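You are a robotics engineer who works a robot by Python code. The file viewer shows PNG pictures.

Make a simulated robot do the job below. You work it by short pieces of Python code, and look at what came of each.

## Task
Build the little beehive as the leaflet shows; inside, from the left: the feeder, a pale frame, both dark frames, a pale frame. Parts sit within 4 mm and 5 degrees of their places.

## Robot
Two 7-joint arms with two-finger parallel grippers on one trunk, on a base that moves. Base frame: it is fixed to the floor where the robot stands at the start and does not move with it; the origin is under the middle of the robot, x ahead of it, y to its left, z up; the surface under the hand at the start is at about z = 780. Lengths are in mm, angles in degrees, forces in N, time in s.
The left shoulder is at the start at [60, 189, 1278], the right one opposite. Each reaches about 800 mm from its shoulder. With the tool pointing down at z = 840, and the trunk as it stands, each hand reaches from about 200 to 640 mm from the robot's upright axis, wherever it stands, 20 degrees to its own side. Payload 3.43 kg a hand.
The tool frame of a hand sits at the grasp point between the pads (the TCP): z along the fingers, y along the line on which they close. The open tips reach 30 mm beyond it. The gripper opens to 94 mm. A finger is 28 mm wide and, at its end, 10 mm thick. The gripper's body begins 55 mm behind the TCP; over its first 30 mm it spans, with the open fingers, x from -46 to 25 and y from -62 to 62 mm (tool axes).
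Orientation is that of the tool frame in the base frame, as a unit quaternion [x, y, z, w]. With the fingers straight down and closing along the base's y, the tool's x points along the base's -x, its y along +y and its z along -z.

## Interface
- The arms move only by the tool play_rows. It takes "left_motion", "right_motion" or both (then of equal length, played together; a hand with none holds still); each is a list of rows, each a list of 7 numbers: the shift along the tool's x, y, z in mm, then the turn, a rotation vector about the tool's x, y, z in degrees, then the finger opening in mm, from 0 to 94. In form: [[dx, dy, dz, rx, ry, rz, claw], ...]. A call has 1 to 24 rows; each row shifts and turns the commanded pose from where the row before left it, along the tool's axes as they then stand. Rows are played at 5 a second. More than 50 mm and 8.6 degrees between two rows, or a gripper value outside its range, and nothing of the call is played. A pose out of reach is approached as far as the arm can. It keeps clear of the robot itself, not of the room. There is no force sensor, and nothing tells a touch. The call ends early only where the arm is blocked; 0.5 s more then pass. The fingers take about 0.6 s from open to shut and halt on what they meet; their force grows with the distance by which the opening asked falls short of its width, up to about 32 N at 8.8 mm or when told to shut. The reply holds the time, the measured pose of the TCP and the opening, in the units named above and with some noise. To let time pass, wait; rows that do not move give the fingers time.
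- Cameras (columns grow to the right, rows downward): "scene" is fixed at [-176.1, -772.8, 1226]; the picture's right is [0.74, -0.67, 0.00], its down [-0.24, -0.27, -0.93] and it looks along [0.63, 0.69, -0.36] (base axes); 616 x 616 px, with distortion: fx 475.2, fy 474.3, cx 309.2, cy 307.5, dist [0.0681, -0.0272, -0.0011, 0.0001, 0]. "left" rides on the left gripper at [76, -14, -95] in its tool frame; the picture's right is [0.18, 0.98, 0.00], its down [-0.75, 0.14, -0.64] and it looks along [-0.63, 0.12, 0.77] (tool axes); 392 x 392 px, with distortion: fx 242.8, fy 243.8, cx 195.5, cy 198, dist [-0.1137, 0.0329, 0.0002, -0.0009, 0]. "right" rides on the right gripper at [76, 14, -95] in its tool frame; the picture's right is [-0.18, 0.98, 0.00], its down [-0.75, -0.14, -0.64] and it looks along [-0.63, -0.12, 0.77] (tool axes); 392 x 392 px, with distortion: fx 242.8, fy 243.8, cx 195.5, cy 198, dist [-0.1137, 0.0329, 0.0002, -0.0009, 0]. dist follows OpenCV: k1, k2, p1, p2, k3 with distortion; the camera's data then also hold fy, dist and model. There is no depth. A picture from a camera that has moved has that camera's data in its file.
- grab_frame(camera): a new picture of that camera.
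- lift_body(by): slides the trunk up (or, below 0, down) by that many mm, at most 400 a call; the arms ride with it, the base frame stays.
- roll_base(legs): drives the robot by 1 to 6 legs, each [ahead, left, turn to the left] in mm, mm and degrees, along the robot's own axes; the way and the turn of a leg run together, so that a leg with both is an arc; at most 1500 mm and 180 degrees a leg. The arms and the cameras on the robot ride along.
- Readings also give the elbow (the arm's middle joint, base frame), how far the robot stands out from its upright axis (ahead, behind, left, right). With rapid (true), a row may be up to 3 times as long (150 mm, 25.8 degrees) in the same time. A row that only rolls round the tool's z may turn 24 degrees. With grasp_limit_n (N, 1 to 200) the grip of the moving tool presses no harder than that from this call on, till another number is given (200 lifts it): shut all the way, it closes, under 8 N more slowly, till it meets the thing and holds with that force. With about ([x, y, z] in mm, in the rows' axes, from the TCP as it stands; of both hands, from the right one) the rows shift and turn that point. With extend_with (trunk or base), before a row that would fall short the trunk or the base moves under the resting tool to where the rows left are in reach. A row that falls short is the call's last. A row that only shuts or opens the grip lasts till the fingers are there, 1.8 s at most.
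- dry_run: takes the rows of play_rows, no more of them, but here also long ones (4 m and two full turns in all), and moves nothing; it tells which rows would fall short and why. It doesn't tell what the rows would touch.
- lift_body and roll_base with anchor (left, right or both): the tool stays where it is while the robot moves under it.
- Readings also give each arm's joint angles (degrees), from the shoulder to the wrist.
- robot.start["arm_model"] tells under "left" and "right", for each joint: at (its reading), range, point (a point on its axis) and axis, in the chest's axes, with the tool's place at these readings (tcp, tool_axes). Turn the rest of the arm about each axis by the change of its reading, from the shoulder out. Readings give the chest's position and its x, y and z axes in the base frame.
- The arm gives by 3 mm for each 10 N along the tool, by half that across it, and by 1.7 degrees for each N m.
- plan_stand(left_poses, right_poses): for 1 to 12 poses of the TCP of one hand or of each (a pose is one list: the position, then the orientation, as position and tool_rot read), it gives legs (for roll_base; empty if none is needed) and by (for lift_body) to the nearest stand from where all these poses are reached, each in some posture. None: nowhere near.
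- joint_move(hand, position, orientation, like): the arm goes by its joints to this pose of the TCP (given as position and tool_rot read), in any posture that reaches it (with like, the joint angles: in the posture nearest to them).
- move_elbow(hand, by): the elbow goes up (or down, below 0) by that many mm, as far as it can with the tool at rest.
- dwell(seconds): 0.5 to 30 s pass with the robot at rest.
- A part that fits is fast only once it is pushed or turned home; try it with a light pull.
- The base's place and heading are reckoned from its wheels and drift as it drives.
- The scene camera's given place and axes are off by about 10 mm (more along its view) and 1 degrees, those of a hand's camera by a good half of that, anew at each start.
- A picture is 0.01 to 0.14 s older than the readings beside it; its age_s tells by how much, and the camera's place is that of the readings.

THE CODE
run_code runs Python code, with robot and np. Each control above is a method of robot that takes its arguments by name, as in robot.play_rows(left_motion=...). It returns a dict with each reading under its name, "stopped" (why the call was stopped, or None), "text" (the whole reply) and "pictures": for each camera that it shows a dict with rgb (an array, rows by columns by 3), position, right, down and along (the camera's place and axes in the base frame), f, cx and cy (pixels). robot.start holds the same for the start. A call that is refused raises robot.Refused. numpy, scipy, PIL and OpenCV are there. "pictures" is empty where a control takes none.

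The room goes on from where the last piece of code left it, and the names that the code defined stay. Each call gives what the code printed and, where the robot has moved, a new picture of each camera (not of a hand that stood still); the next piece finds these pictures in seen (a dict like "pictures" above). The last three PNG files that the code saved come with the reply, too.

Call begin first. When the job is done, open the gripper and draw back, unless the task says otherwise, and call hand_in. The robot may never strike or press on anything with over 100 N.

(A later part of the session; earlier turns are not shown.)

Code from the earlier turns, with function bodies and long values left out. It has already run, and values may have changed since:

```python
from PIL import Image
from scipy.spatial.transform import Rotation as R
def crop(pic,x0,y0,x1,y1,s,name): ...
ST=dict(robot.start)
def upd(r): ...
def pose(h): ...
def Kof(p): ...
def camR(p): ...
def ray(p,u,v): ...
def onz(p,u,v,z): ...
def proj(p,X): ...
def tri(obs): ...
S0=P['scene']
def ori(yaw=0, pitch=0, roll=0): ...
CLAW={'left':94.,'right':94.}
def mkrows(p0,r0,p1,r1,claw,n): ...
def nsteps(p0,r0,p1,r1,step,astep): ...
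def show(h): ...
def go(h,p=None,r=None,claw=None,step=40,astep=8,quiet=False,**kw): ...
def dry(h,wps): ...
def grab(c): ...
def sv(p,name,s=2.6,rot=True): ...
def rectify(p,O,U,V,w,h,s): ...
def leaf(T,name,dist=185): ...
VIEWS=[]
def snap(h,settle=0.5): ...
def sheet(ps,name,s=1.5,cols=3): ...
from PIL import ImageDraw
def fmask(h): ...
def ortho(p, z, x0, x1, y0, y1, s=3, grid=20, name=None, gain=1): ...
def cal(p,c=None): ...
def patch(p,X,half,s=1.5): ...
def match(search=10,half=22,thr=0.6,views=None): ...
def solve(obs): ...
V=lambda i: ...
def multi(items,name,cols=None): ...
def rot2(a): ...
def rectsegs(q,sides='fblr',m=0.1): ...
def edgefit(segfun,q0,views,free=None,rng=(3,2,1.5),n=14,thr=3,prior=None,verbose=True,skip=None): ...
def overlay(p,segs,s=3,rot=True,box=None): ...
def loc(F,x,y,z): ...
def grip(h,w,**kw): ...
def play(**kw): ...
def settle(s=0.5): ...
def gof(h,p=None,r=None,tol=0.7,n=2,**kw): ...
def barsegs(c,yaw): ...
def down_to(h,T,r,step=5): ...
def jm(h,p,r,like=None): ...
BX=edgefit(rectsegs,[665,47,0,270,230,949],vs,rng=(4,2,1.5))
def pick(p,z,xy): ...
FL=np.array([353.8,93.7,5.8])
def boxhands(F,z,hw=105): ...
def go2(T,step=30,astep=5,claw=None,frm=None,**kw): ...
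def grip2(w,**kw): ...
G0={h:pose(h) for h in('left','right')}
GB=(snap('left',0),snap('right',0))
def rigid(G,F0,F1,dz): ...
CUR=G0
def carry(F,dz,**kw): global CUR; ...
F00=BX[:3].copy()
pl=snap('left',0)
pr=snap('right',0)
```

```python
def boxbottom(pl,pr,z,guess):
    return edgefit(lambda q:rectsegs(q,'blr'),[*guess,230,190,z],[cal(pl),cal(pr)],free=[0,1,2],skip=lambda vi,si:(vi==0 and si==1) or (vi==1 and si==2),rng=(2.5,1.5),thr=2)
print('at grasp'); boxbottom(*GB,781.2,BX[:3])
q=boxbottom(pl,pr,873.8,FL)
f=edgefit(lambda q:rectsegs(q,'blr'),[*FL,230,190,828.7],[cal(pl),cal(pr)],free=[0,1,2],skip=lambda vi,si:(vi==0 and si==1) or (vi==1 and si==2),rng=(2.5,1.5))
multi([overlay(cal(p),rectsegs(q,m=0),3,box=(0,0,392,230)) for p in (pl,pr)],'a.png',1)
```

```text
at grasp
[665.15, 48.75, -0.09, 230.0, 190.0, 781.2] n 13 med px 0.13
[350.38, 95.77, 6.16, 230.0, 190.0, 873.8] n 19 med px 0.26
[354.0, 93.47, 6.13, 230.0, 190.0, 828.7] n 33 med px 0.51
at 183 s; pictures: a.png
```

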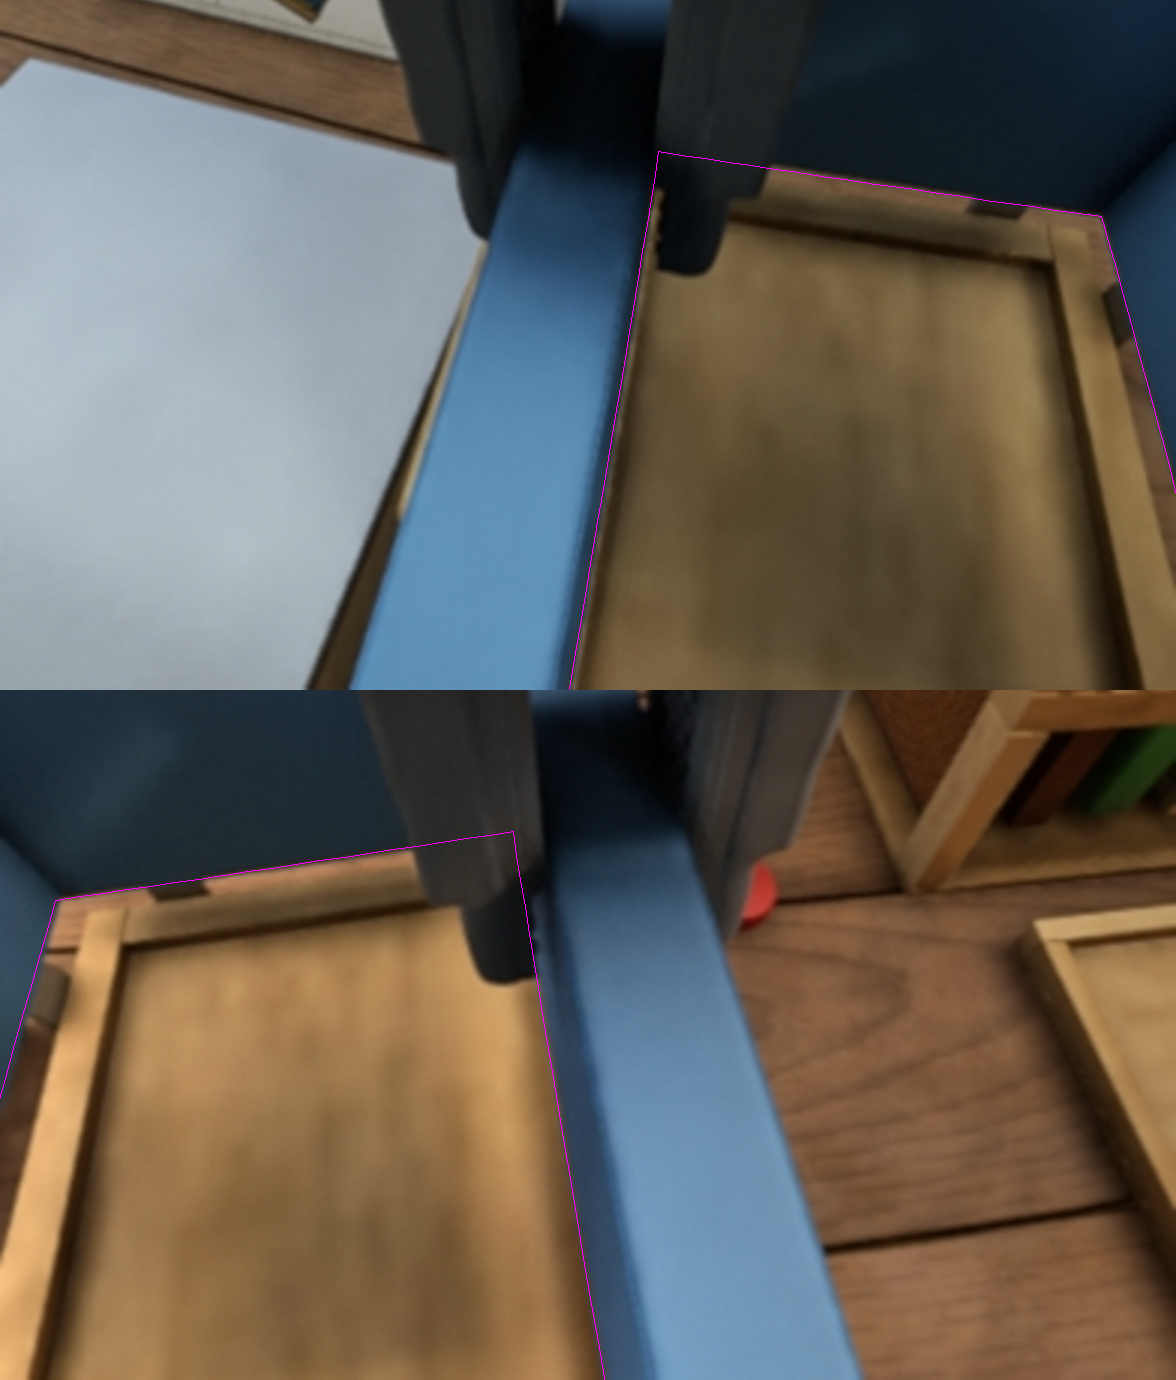

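```python
def boxnow():
    pl=snap('left',0); pr=snap('right',0)
    zb=781.2+np.mean([pose(h)[0][2]-G0[h][0][2] for h in G0])
    print('zb',zb); q=boxbottom(pl,pr,zb,FL)
    sk=lambda vi,si:(vi==0 and si==1) or (vi==1 and si==2)
    f=edgefit(lambda q:rectsegs(q,'blr'),[*FL,230,190,828.7],[cal(pl),cal(pr)],free=[0,1,2],skip=sk,rng=(2.5,1.5))
    multi([overlay(cal(p),rectsegs(q,m=0),3,box=(0,0,392,230)) for p in (pl,pr)],'a.png',1); crop(grab('scene'),110,270,310,390,7,'b.png')
TB=FL+[3.5,-1.0,0]
carry(TB,70,step=6); boxnow()
```

```text
. left 4 rows -> [ 345.5  196.3 1013.2] err [-0.1 -1.9 -2.6] ang [-0.1  0.3 -0.2] t 184.0 chest 1382.0 j56 [0.1, -15.8]
  . right 4 rows -> [ 368.4  -13.  1010.9] err [ 0.5 -1.8 -1.2] ang [ 0.  -0.1 -0.3] t 184.0 chest 1382.0 j56 [-0.4, -9.6]
left [ 345.4  196.6 1012.8] vs nominal [-0.7 -1.1  0.7] [ 0.1  0.  -0.3] 24.4
right [ 368.4  -12.7 1010.9] vs nominal [-0.7 -1.2  0.3] [-0.   0.1 -0.3] 24.3
view 52 left [ 345.4  196.6 1012.8]
view 53 right [ 368.4  -12.7 1010.9]
zb 851.7
[353.78, 91.66, 6.03, 230.0, 190.0, 851.7] n 20 med px 0.35
[352.71, 94.05, 5.94, 230.0, 190.0, 828.7] n 26 med px 0.32
at 184 s; pictures: scene, right, left, a.png, b.png
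```

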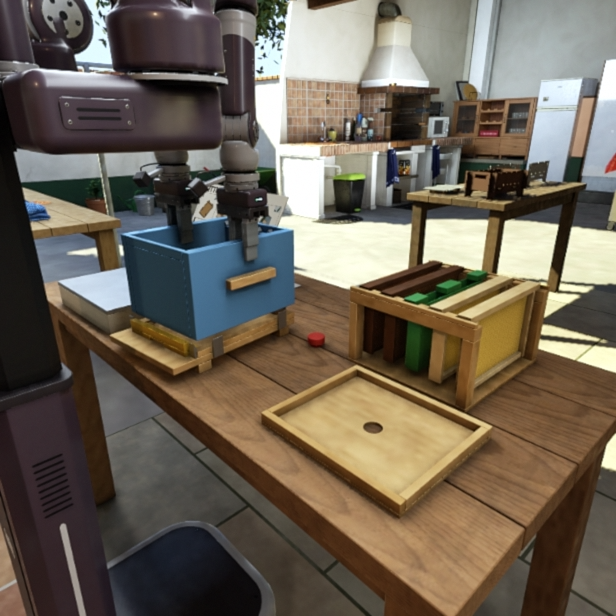

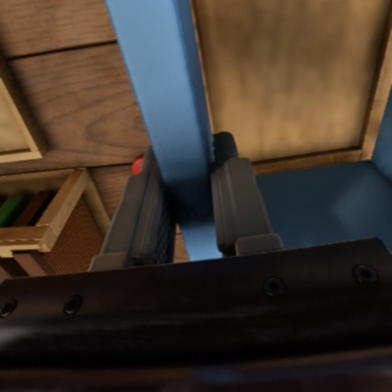

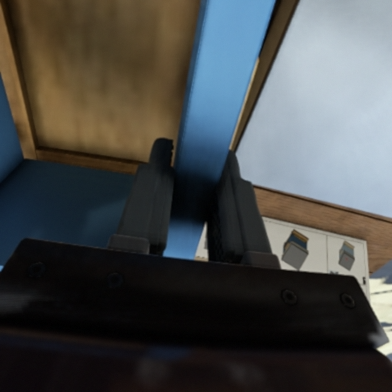

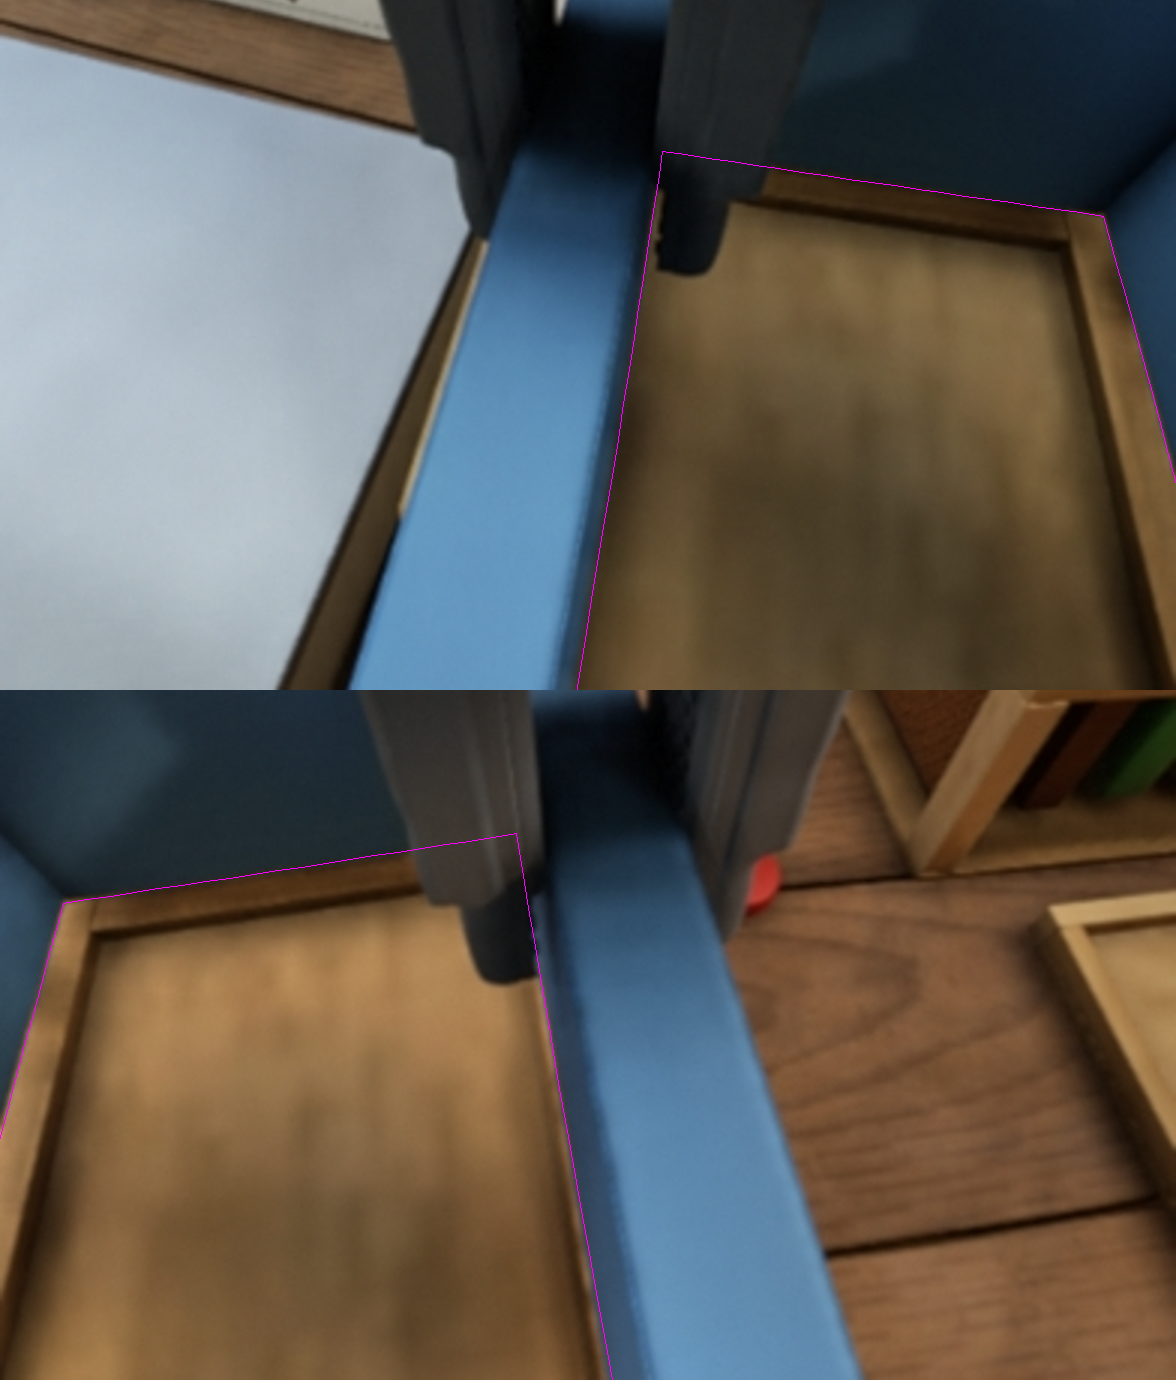

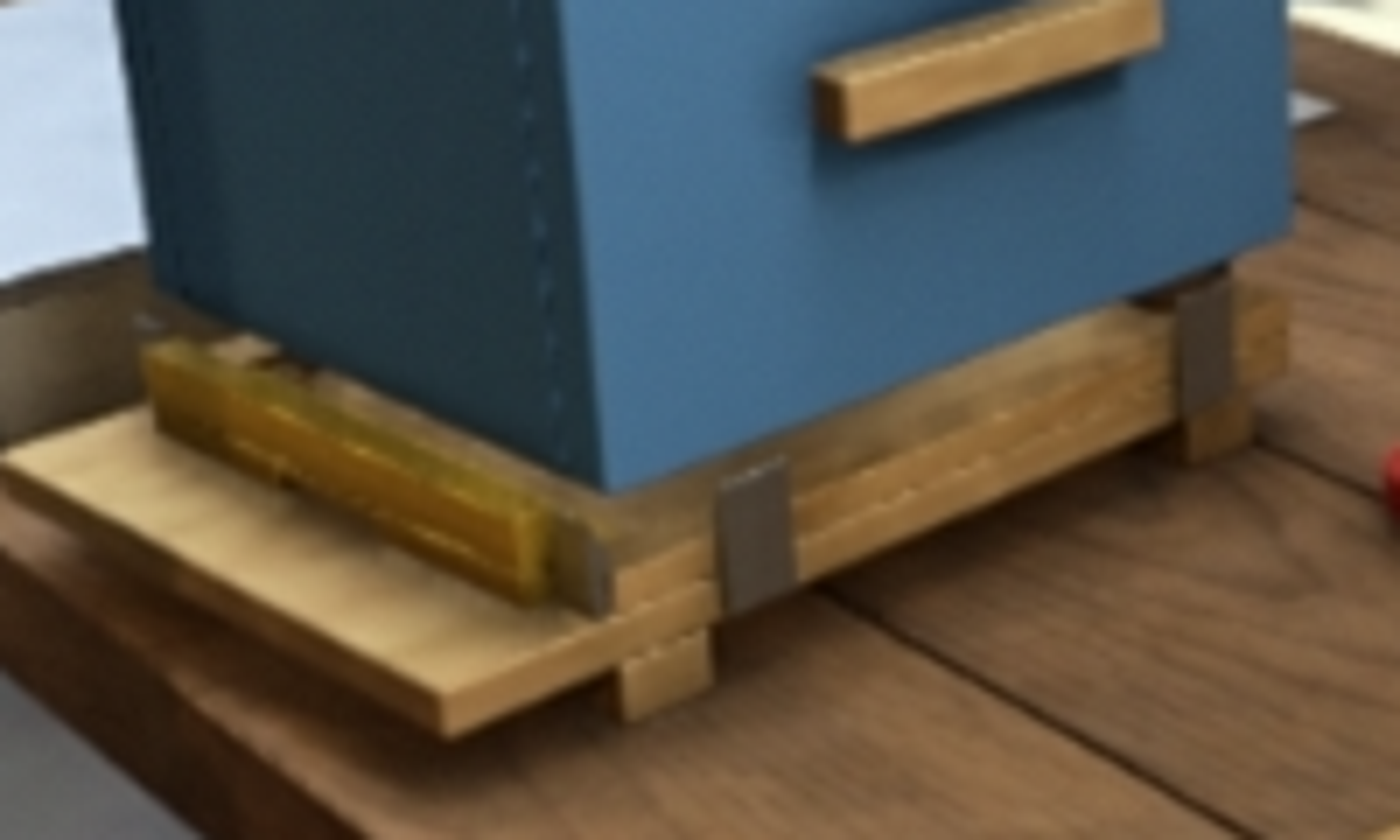

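```python
TB=FL+[3.7,0.8,0]
carry(TB,68,step=2); carry(TB,57,step=3); boxnow()
```

```text
. left 2 rows -> [ 347.1  199.6 1012.8] err [1.5 1.2 2. ] ang [ 0.2  0.  -0.1] t 185.1 chest 1381.9 j56 [0.5, -15.7]
  . right 2 rows -> [ 366.3   -9.5 1009.4] err [-2.3  1.4  0.5] ang [ 0.2  0.  -0.1] t 185.1 chest 1381.9 j56 [-1.1, -9.6]
left [ 346.9  199.5 1013. ] vs nominal [0.6 0.  2.9] [ 0.3  0.  -0.4] 24.4
right [ 366.    -9.5 1009.6] vs nominal [-3.3  0.2  1. ] [ 0.1  0.1 -0.5] 24.3
  . left 4 rows -> [ 345.2  198.8 1000.5] err [-1.7 -0.8 -1.5] ang [-0.1 -0.   0.3] t 186.8 chest 1382.0 j56 [0.3, -16.7]
  . right 4 rows -> [367.7  -9.7 998.8] err [ 1.7 -0.2  0.2] ang [-0.1 -0.1  0.5] t 186.8 chest 1382.0 j56 [-0.2, -10.1]
left [ 345.2  198.7 1000.6] vs nominal [-1.1 -0.8  1.5] [ 0.2  0.  -0.1] 24.4
right [367.6  -9.8 998.8] vs nominal [-1.7 -0.1  1.2] [ 0.   0.  -0.1] 24.3
view 54 left [ 345.2  198.7 1000.6]
view 55 right [367.6  -9.8 998.8]
zb 839.55
[353.96, 96.26, 5.79, 230.0, 190.0, 839.55] n 19 med px 0.09
[353.12, 93.61, 6.05, 230.0, 190.0, 828.7] n 23 med px 0.26
at 187 s; pictures: scene, right, left, a.png, b.png
```

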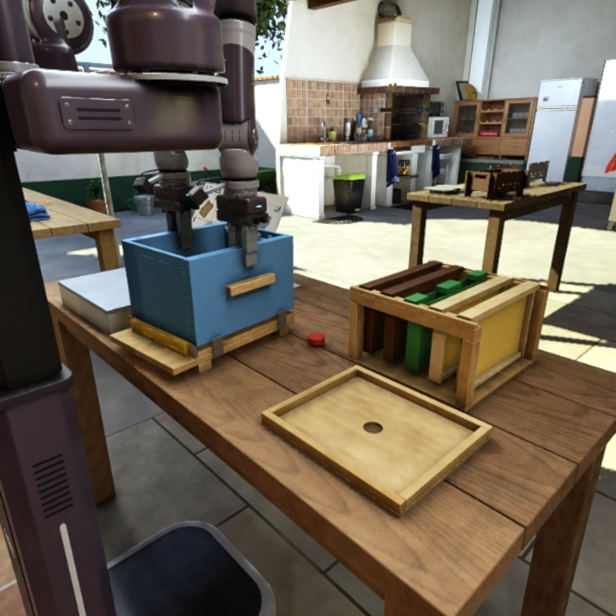

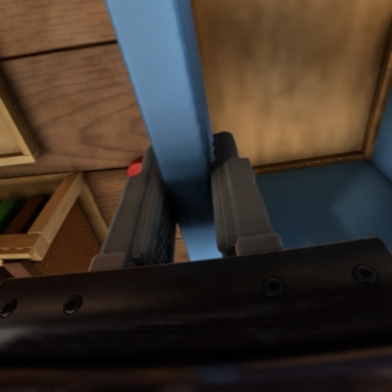

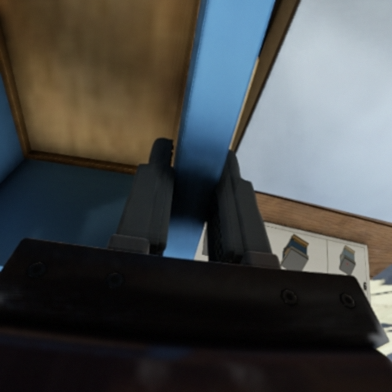

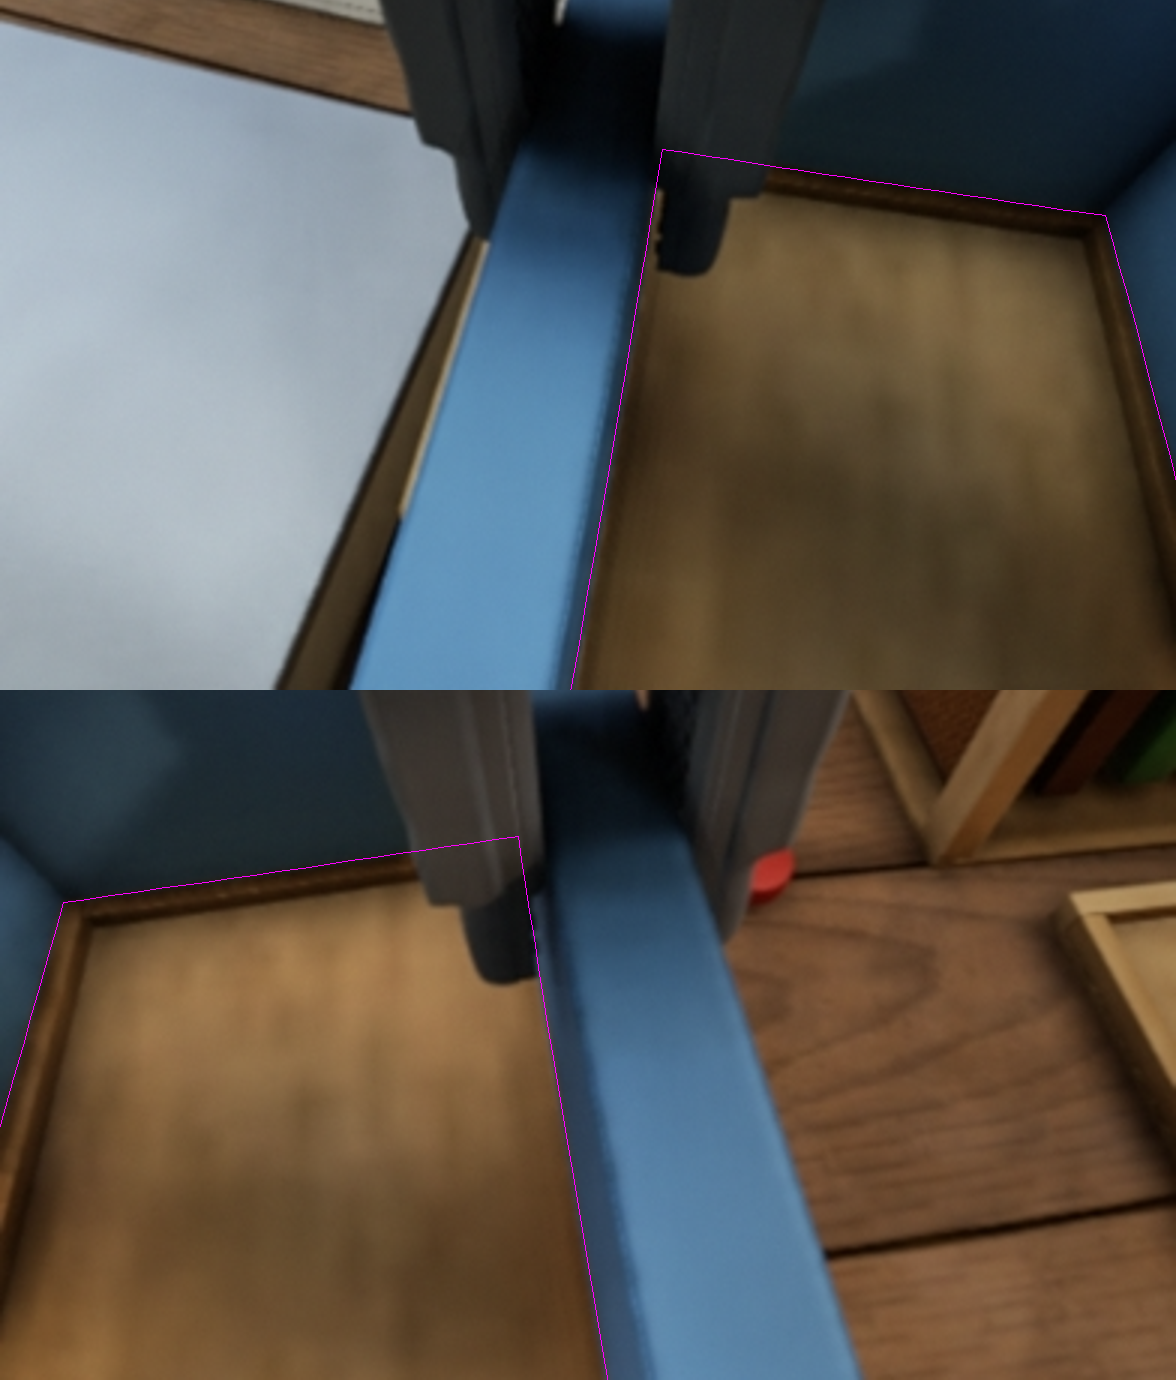

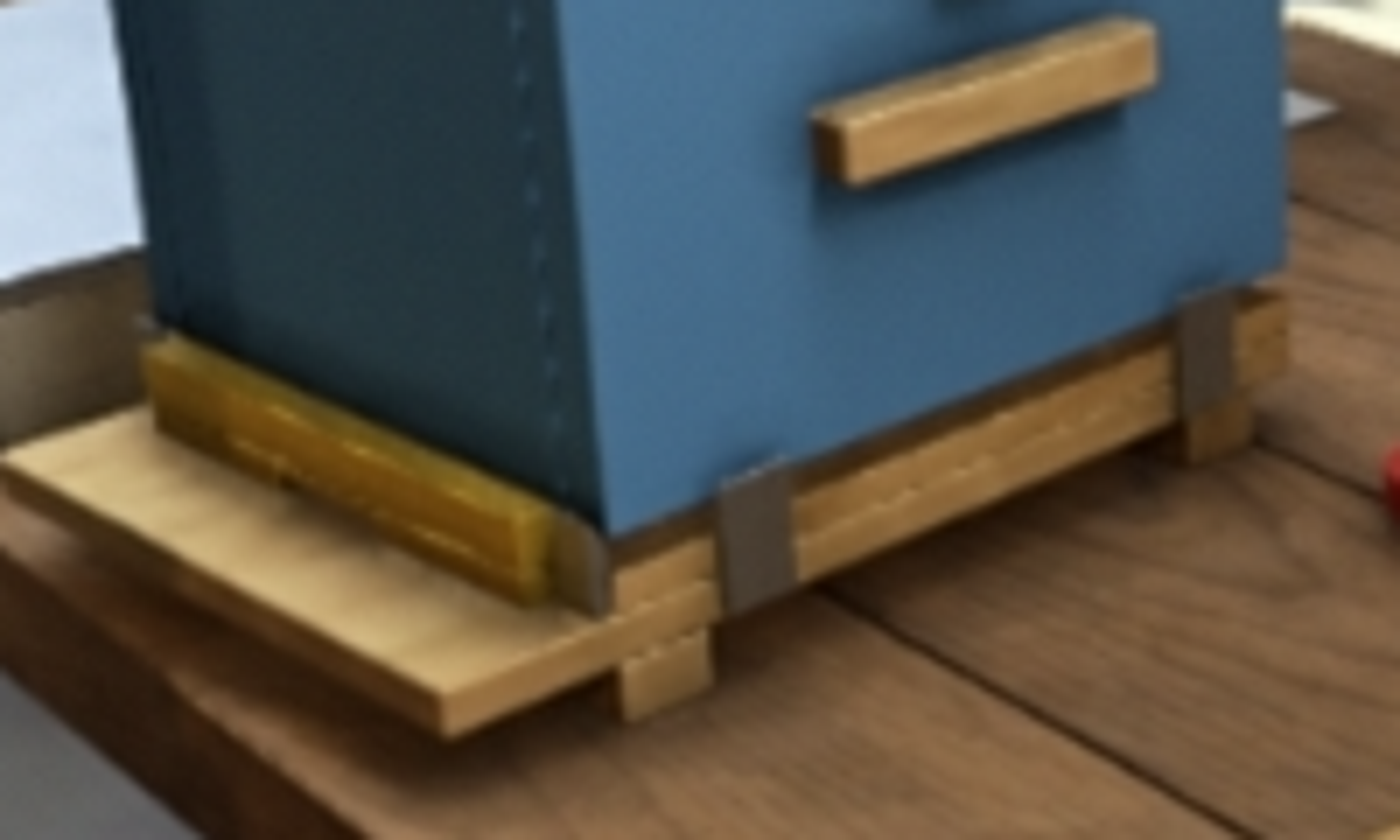

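```python
TB=FL+[3.3,-0.5,0]
carry(TB,45.5,step=2.5); crop(grab('scene'),110,270,310,390,7,'b.png')
```

```text
. left 5 rows -> [345.3 199.4 990.1] err [0.5 2.  1. ] ang [-0.2 -0.2 -0.2] t 188.7 chest 1383.0 j56 [-0.5, -17.3]
  . right 5 rows -> [366.1 -10.  988.4] err [-1.1  1.1  1.1] ang [-0.1 -0.1 -0.1] t 188.7 chest 1383.0 j56 [0.9, -10.7]
left [345.3 199.1 990.2] vs nominal [-0.6  0.9  2.6] [ 0.1 -0.2 -0.3] 24.4
right [366.2 -10.3 988.4] vs nominal [-2.7  0.7  2.3] [-0.1 -0.1 -0.2] 24.3
at 189 s; pictures: scene, right, left, b.png
```

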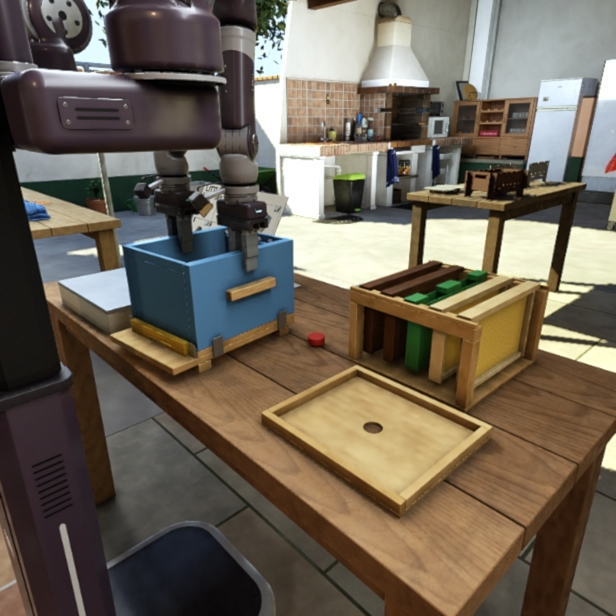

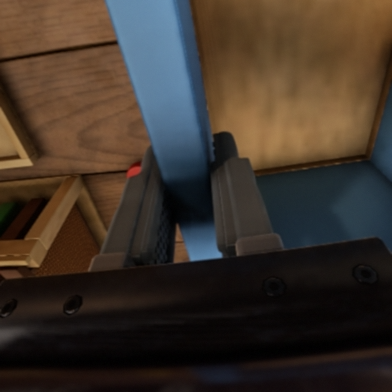

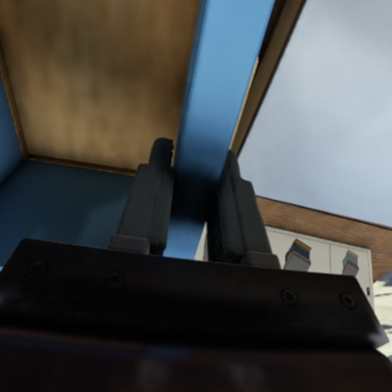

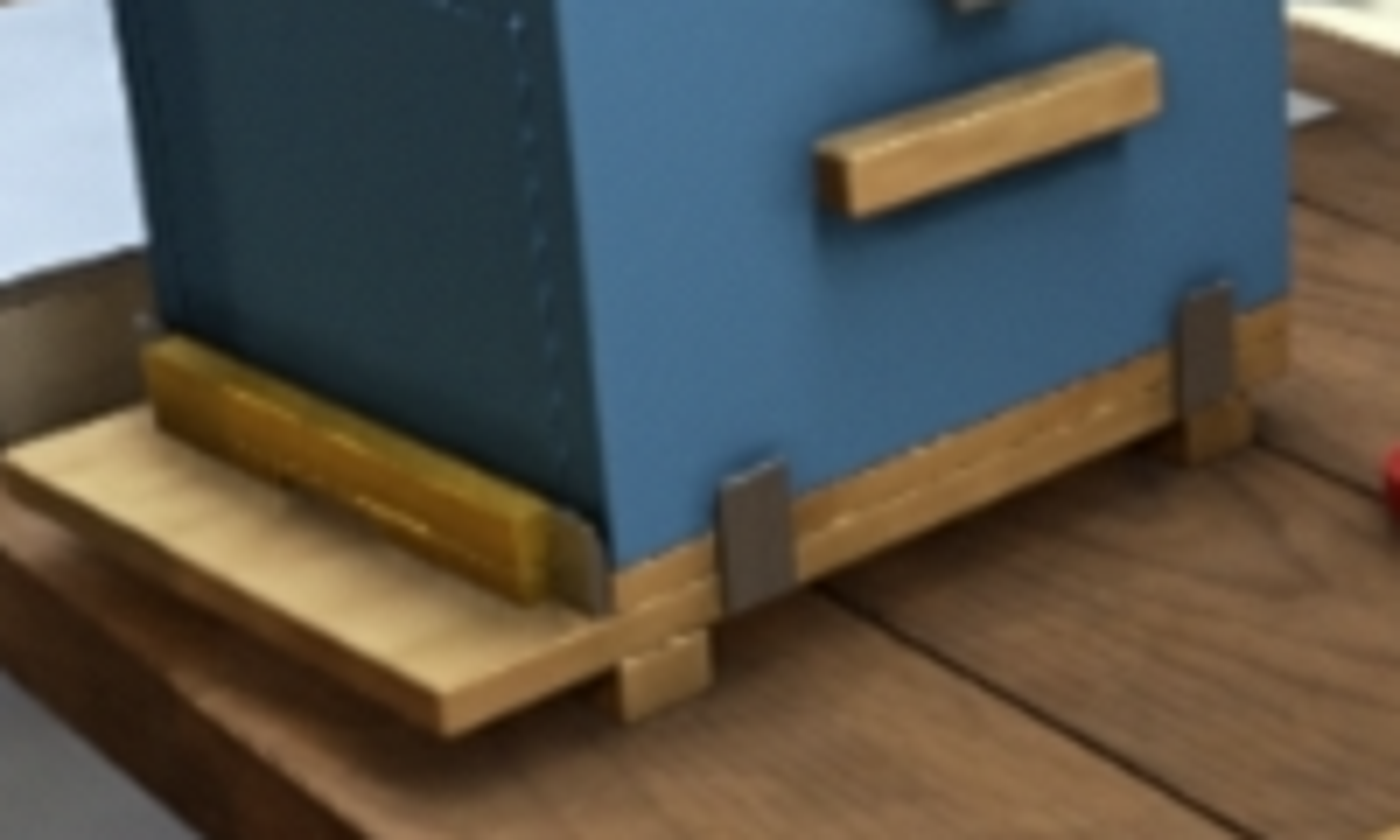

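```python
grip2(44); go2({h:(pose(h)[0]+[0,0,65],ori(FL[2])) for h in G0},step=12)
go2({'left':(np.array([360,200,1150.]),ori(0,-8)),'right':(np.array([400,-150,1150.]),ori())},claw=94)
i0=len(VIEWS); snap('left')
go('left',[350,100,1170],ori(0,-12)); snap('left')
go('left',[430,90,1150],ori(0,-5)); snap('left')
go('left',[420,330,1170],ori())
go('right',[520,-310,1120],ori(0,-5)); snap('right')
go('right',[600,-250,1100],ori(0,0)); snap('right')
go('right',[600,-400,1100],ori(0,0)); snap('right')
sheet(VIEWS[i0:],'a.png',1.3)
for u,v in[(222,90),(222,150),(30,160)]:
    o,d=ray(S0,u,v); print(o+d*(-250-o[1])/d[1])
```

```text
. left 2 rows -> [346.8 197.1 989. ] err [ 1.5 -2.  -1.2] ang [-0.1  0.1  0.1] t 190.7 chest 1382.7 j56 [-0.5, -17.1]
  . right 2 rows -> [368.  -11.6 985.6] err [ 1.8 -1.3 -2.8] ang [-0.   0.1 -0. ] t 190.7 chest 1382.7 j56 [0.6, -10.7]
  . left 6 rows -> [ 346.7  196.  1054.7] err [-0.1 -1.1  0.7] ang [ 0.  -0.1  0.3] t 192.4 chest 1382.9 j56 [0.7, -11.2]
  . right 6 rows -> [ 365.    -9.  1050.7] err [-3.   2.6  0.1] ang [-0.1 -0.  -0.1] t 192.4 chest 1382.9 j56 [1.1, -5.4]
  . left 6 rows -> [ 351.9  197.3 1076.9] err [ -8.1  -2.7 -73.1] ang [ 0.3 -5.9  4.7] t 193.8 chest 1388.7 j56 [0.2, -4.8]
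  . right 6 rows -> [ 379.7  -57.4 1084.2] err [-20.3  92.6 -65.8] ang [0.3 0.  3.9] t 193.8 chest 1388.7 j56 [-1.6, -6.2]
!! ["left hand out of reach, approached as far as the arm can: row 2 (row 2: the arm would meet the robot's body; short by 10.0 mm and 1.0 degrees)"]
view 56 left [ 351.8  196.5 1076.4]
  . left 4 rows -> [ 348.8  102.4 1171.2] err [-1.2  2.4  1.2] ang [ 0.1 -0.4  0.1] t 196.0 chest 1383.9 j56 [8.6, 26.3]
left [ 348.8  102.4 1171.2] z [-0.201, 0.002, -0.98] y [-0.002, 1.0, 0.002] w 94.2 j [-20.3, 3.0, 44.4, 117.5, 8.6, 26.3, 12.2] t 196.0
view 57 left [ 349.   102.2 1170.9]
  . left 3 rows -> [ 427.6   88.5 1149.3] err [-2.4 -1.5 -0.7] ang [-0.1  0.3 -0.1] t 197.7 chest 1383.9 j56 [4.1, 24.3]
left [ 427.6   88.5 1149.3] z [-0.092, -0.002, -0.996] y [0.002, 1.0, -0.002] w 94.2 j [-18.6, 13.5, 42.5, 104.6, 4.1, 24.3, 14.7] t 197.7
view 58 left [ 427.9   88.5 1149.2]
  . left 7 rows -> [ 421.2  330.2 1169.2] err [ 1.2  0.2 -0.8] ang [ 0.1  0.1 -0.2] t 200.2 chest 1383.6 j56 [-0.3, 21.5]
left [ 421.2  330.2 1169.2] z [-0.002, 0.002, -1.0] y [0.004, 1.0, 0.002] w 94.2 j [27.8, 9.2, 41.6, 107.7, -0.3, 21.5, -27.6] t 200.2
  . right 8 rows -> [ 426.5 -146.7 1096.5] err [-93.5 163.3 -23.5] ang [ 0.2 -3.4  2.6] t 201.4 chest 1393.0 j56 [-24.4, -0.7]
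!! ["right hand out of reach, approached as far as the arm can: row 3 (row 3: the arm can't take that pose from this posture; short by 7.0 mm and 0.0 degrees)"]
right [ 426.5 -146.7 1096.5] z [-0.028, 0.001, -1.0] y [-0.046, 0.999, 0.003] w 94.0 j [-8.3, 43.1, 11.6, 127.5, -24.4, -0.7, 30.1] t 201.4
view 59 right [ 426.5 -146.6 1098.1]
  . right 6 rows -> [ 602.6 -251.8 1099.7] err [ 2.6 -1.8 -0.3] ang [0.  0.2 0.3] t 204.1 chest 1394.1 j56 [0.1, 29.2]
right [ 602.6 -251.8 1099.7] z [-0.004, -0.0, -1.0] y [-0.006, 1.0, 0.0] w 94.0 j [8.1, 66.4, -13.5, 98.0, 0.1, 29.2, -8.4] t 204.1
view 60 right [ 603.7 -251.5 1099.4]
  . right 4 rows -> [ 596.9 -402.3 1100.7] err [-3.1 -2.3  0.7] ang [-0.1 -0.1 -0.3] t 206.3 chest 1385.9 j56 [0.1, 36.9]
right [ 596.9 -402.3 1100.7] z [0.002, -0.002, -1.0] y [0.006, 1.0, -0.002] w 94.0 j [25.6, 69.9, -14.1, 87.0, 0.1, 36.9, -25.4] t 206.3
view 61 right [ 597.2 -401.  1101.9]
[ 162.5 -250.  1260.9]
[ 156.8 -250.  1195.7]
[ -50.9 -250.  1191.6]
at 207 s; pictures: scene, right, left, a.png
```

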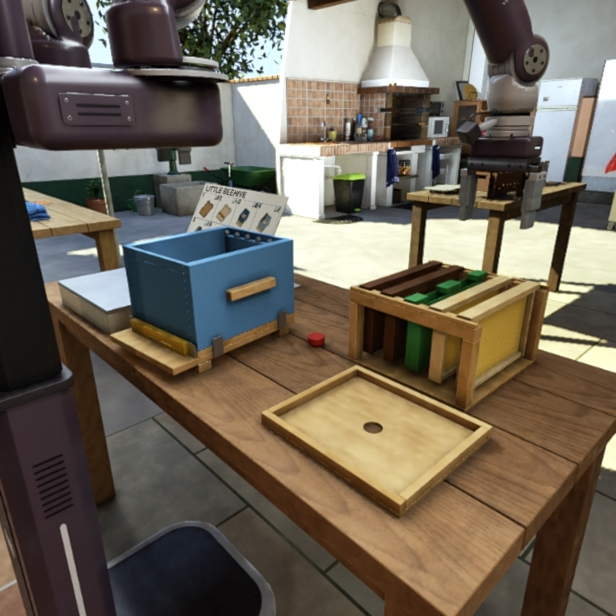

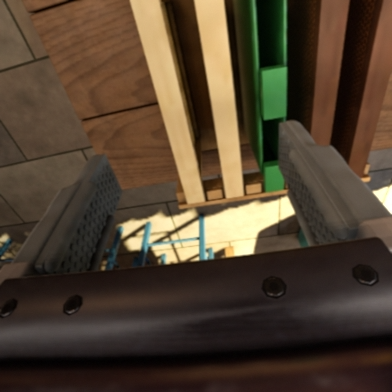

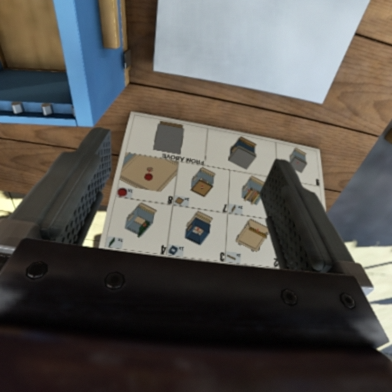

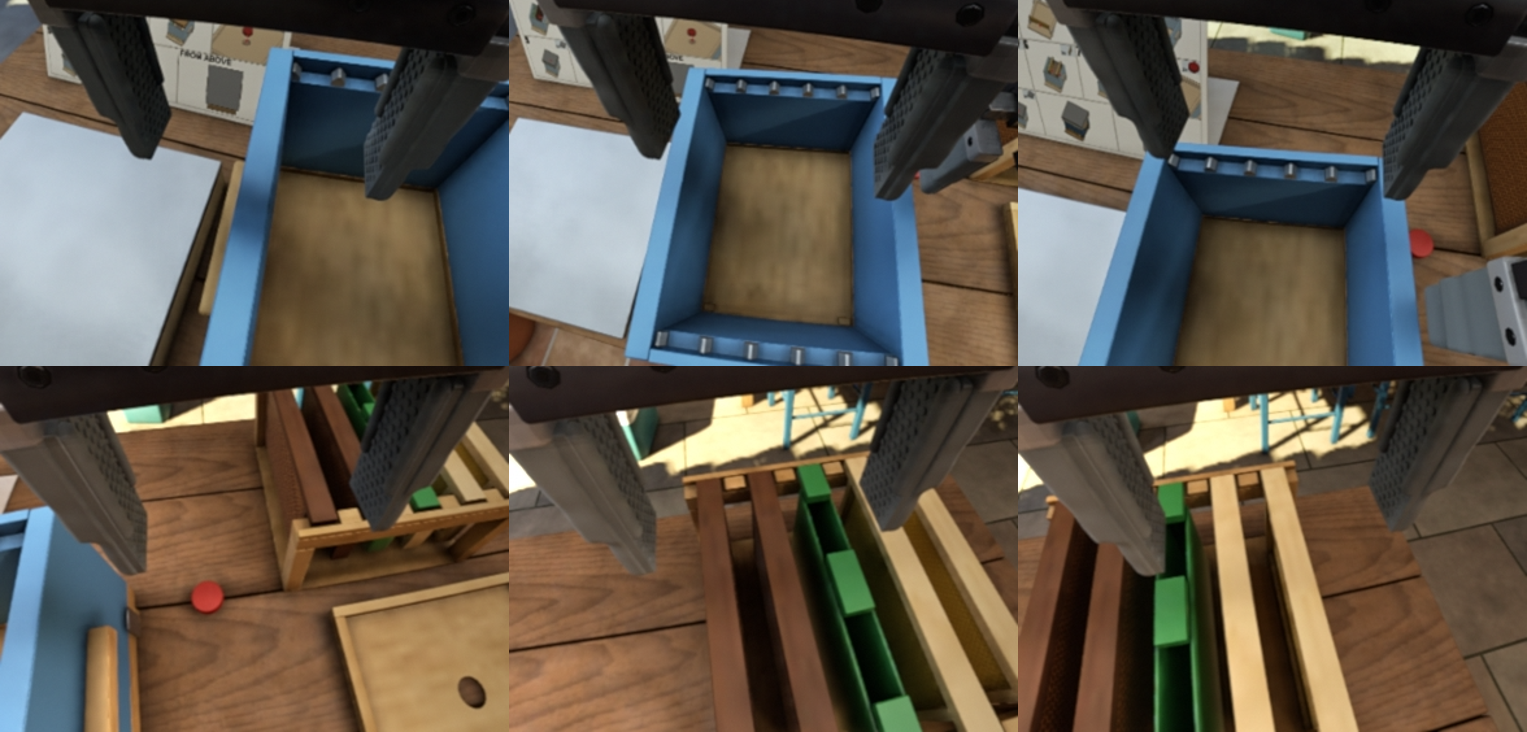

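```python
_play=play
def play(**kw):
    r=_play(**kw)
    if r['stopped']: raise RuntimeError('move ended early: '+str(r['stopped']))
    return r
vs=[V(56),V(57),V(58)]
HB=edgefit(rectsegs,[*FL,270,230,998.7],vs,rng=(4,2,1.5))
edgefit(lambda q:rectsegs(q,'fb',m=.25),[*HB[:3],250,190,HB[5]],vs,free=[0,2,3],rng=(2,1.5))
def orthoF(p,F,z,x0,x1,y0,y1,s=4,grid=10,gain=1):
    M=rot2(F[2]); im=rectify(p,loc(F,x1,y1,z),np.r_[M@[0,-1],0],np.r_[M@[-1,0],0],y1-y0,x1-x0,s)
    im=Image.fromarray(np.clip(im*float(gain),0,255).astype(np.uint8)); d=ImageDraw.Draw(im)
    if grid:
        for x in np.arange(np.ceil(x0/grid)*grid,x1,grid):
            d.text((0,(x1-x)*s-5),str(int(x)),fill=(0,255,255))
            for y in np.arange(np.ceil(y0/grid)*grid,y1,grid):
                u,v=(y1-y)*s,(x1-x)*s; d.line([u-2,v,u+2,v],fill=(0,255,255)); d.line([u,v-2,u,v+2],fill=(0,255,255))
        for y in np.arange(np.ceil(y0/grid)*grid,y1,grid): d.text(((y1-y)*s-8,0),str(int(y)),fill=(0,255,255))
    return im
multi([orthoF(V(57),HB,988,-150,-100,-125,125,5,10,1.3),orthoF(V(57),HB,988,100,150,-125,125,5,10,1.3),orthoF(V(58),HB,988,100,150,-125,125,5,10,1.3),orthoF(V(56),HB,988,100,150,-125,125,5,10,1.3)],'a.png',1)
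multi([ortho(V(i),940,470,770,-470,-170,2.5,20,gain=1.2) for i in (22,59,60,61)],'b.png',2)
```

```text
[348.17, 93.93, 5.56, 266.91, 227.52, 999.4] n 72 med px 0.29
[350.04, 93.93, 5.73, 250.93, 190.0, 999.4] n 17 med px 0.07
at 207 s; pictures: a.png, b.png
```

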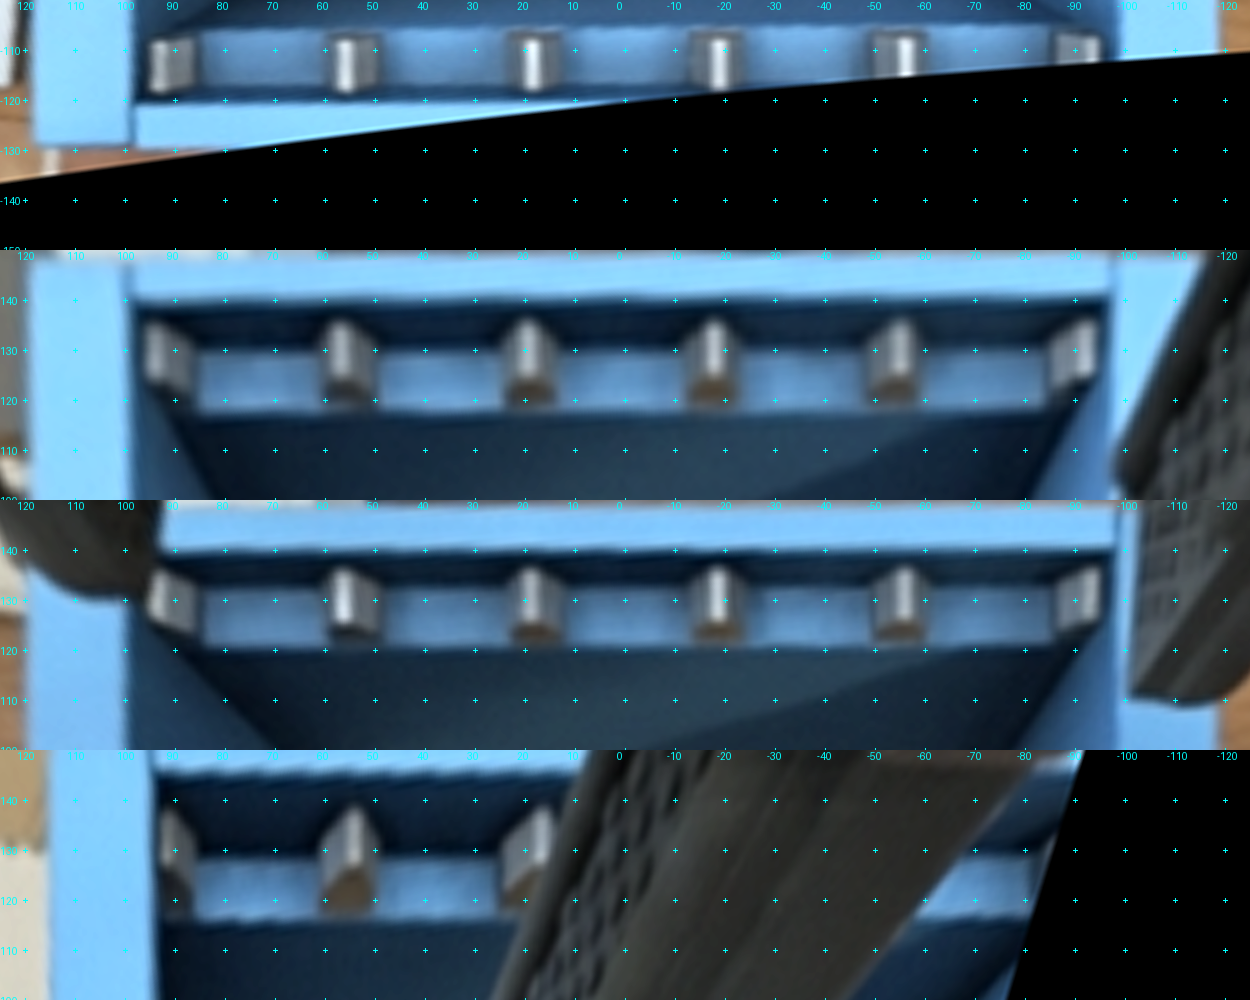

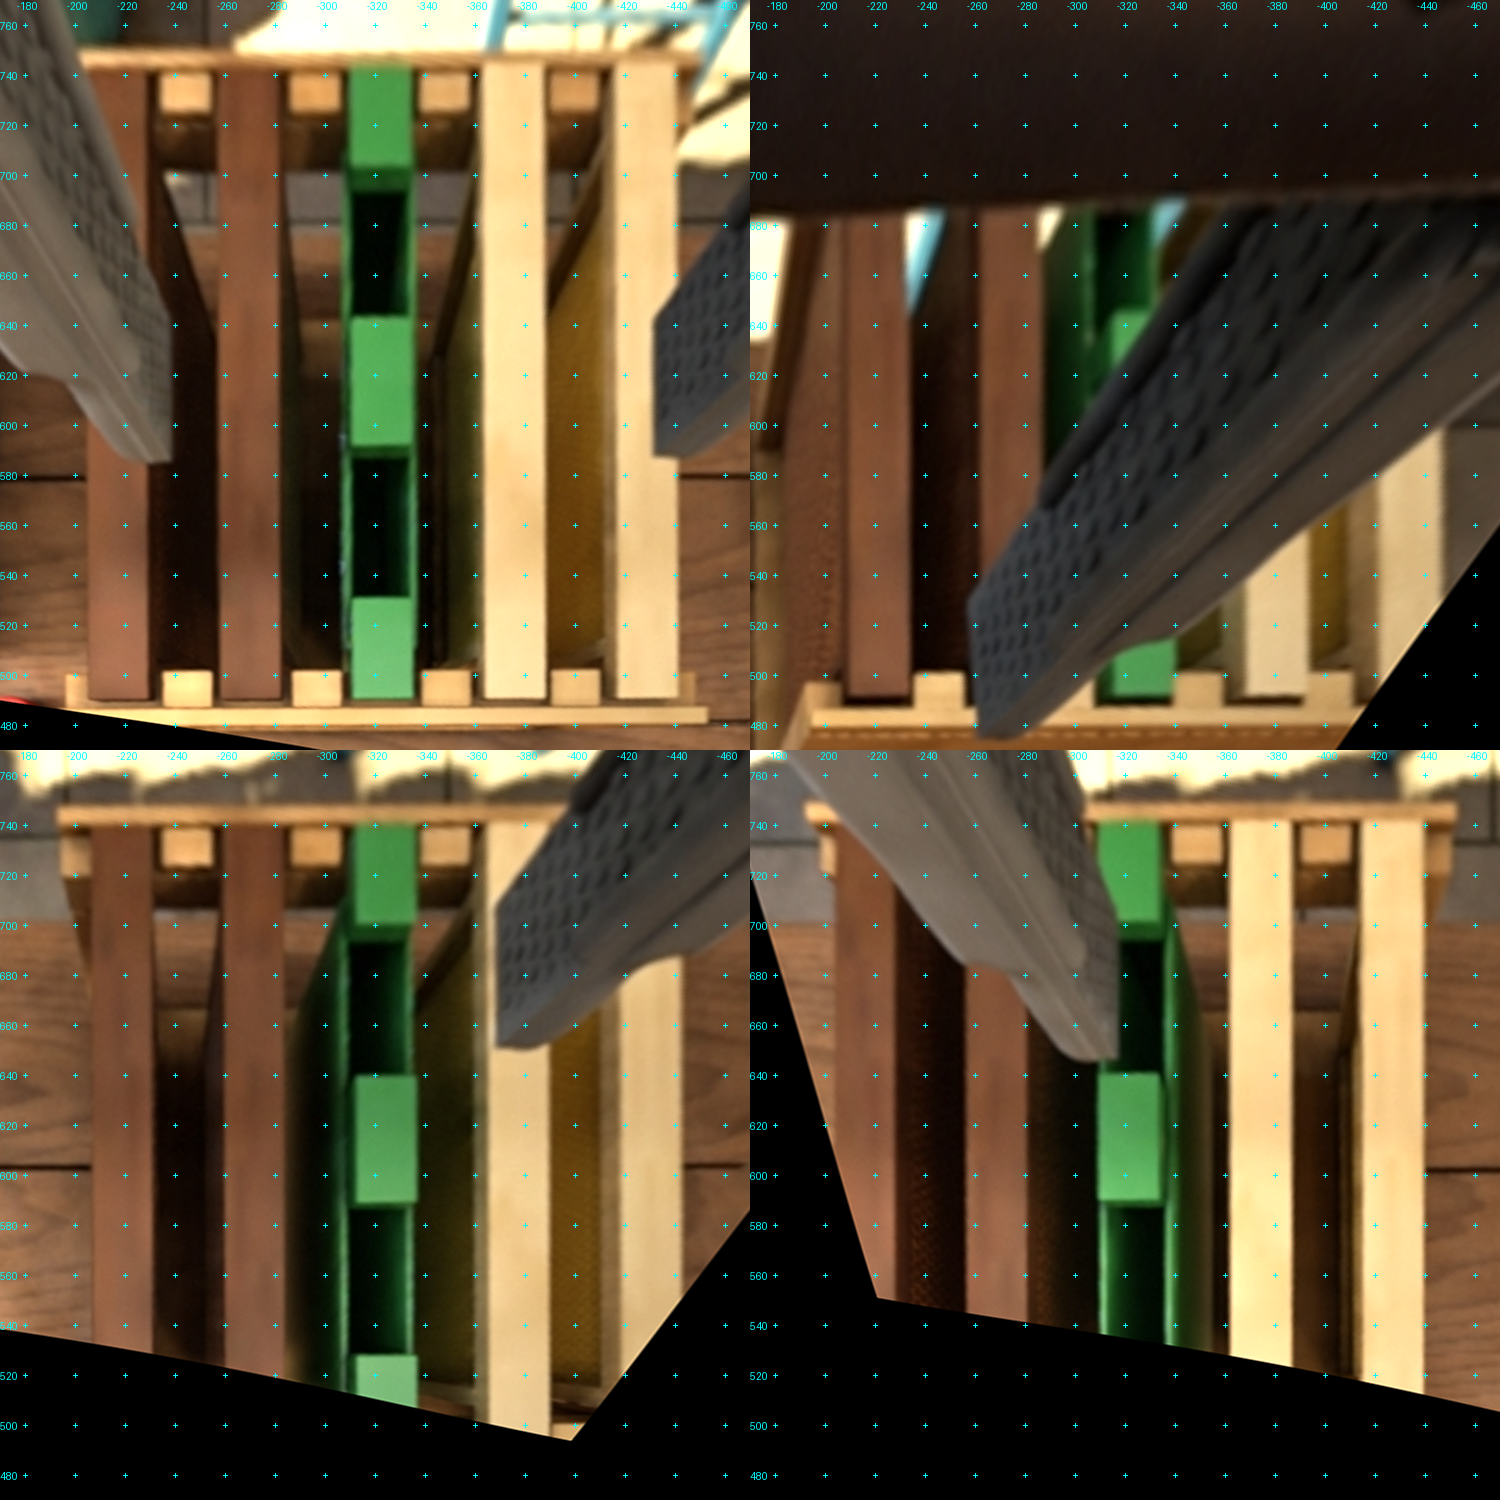

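```python
HB=edgefit(rectsegs,[355.5,94.5,5.7,270,230,997.5],vs,free=[0,1,2,5],rng=(2,1.5))
for v in vs[1:]: edgefit(rectsegs,HB,[v],free=[0,1,2],rng=(2,1.5))
edgefit(lambda q:rectsegs(q,'fb',m=.25),[*HB[:3],250,190,HB[5]],vs,free=[0,2,3],rng=(2,1.5))
FR={}
for n,y in dict(d1=-218,d2=-270,p1=-374,p2=-427).items():
    print(n); FR[n]=edgefit(lambda q:rectsegs(q,m=.2),[614,y,0,246,24,945],[V(22),V(23),V(24),V(25),V(59),V(60),V(61)],rng=(2,1.5))
print('feeder block'); FB=edgefit(lambda q:rectsegs(q,'blr',m=.2),[615,-322,0,50,24,945],[V(22),V(23),V(24),V(60),V(61)],rng=(2,1.5),n=6,free=[0,1,2,4,5])
multi([overlay(V(57),rectsegs(HB,m=0),2),overlay(V(60),sum([rectsegs(q,m=0) for q in list(FR.values())+[FB]],[]),2)],'a.png')
crop(grab('scene'),340,250,560,420,6,'b.png')
```

```text
[357.23, 94.9, 5.44, 270.0, 230.0, 997.03] n 71 med px 0.37
[356.45, 95.24, 5.62, 270.0, 230.0, 997.03] n 32 med px 0.19
[357.58, 94.76, 5.7, 270.0, 230.0, 997.03] n 25 med px 0.06
[358.49, 94.9, 5.57, 250.52, 190.0, 997.03] n 40 med px 0.25
d1
[613.59, -218.93, 0.12, 249.07, 23.48, 945.26] n 229 med px 0.37
d2
[614.03, -270.28, 0.15, 249.69, 23.72, 945.74] n 236 med px 0.33
p1
[615.71, -374.36, 0.1, 250.29, 24.33, 943.85] n 211 med px 0.37
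p2
[615.45, -426.13, 0.1, 248.31, 23.94, 944.9] n 184 med px 0.32
feeder block
[614.64, -322.4, -0.05, 50.0, 24.45, 944.69] n 87 med px 0.46
at 207 s; pictures: a.png, b.png
```

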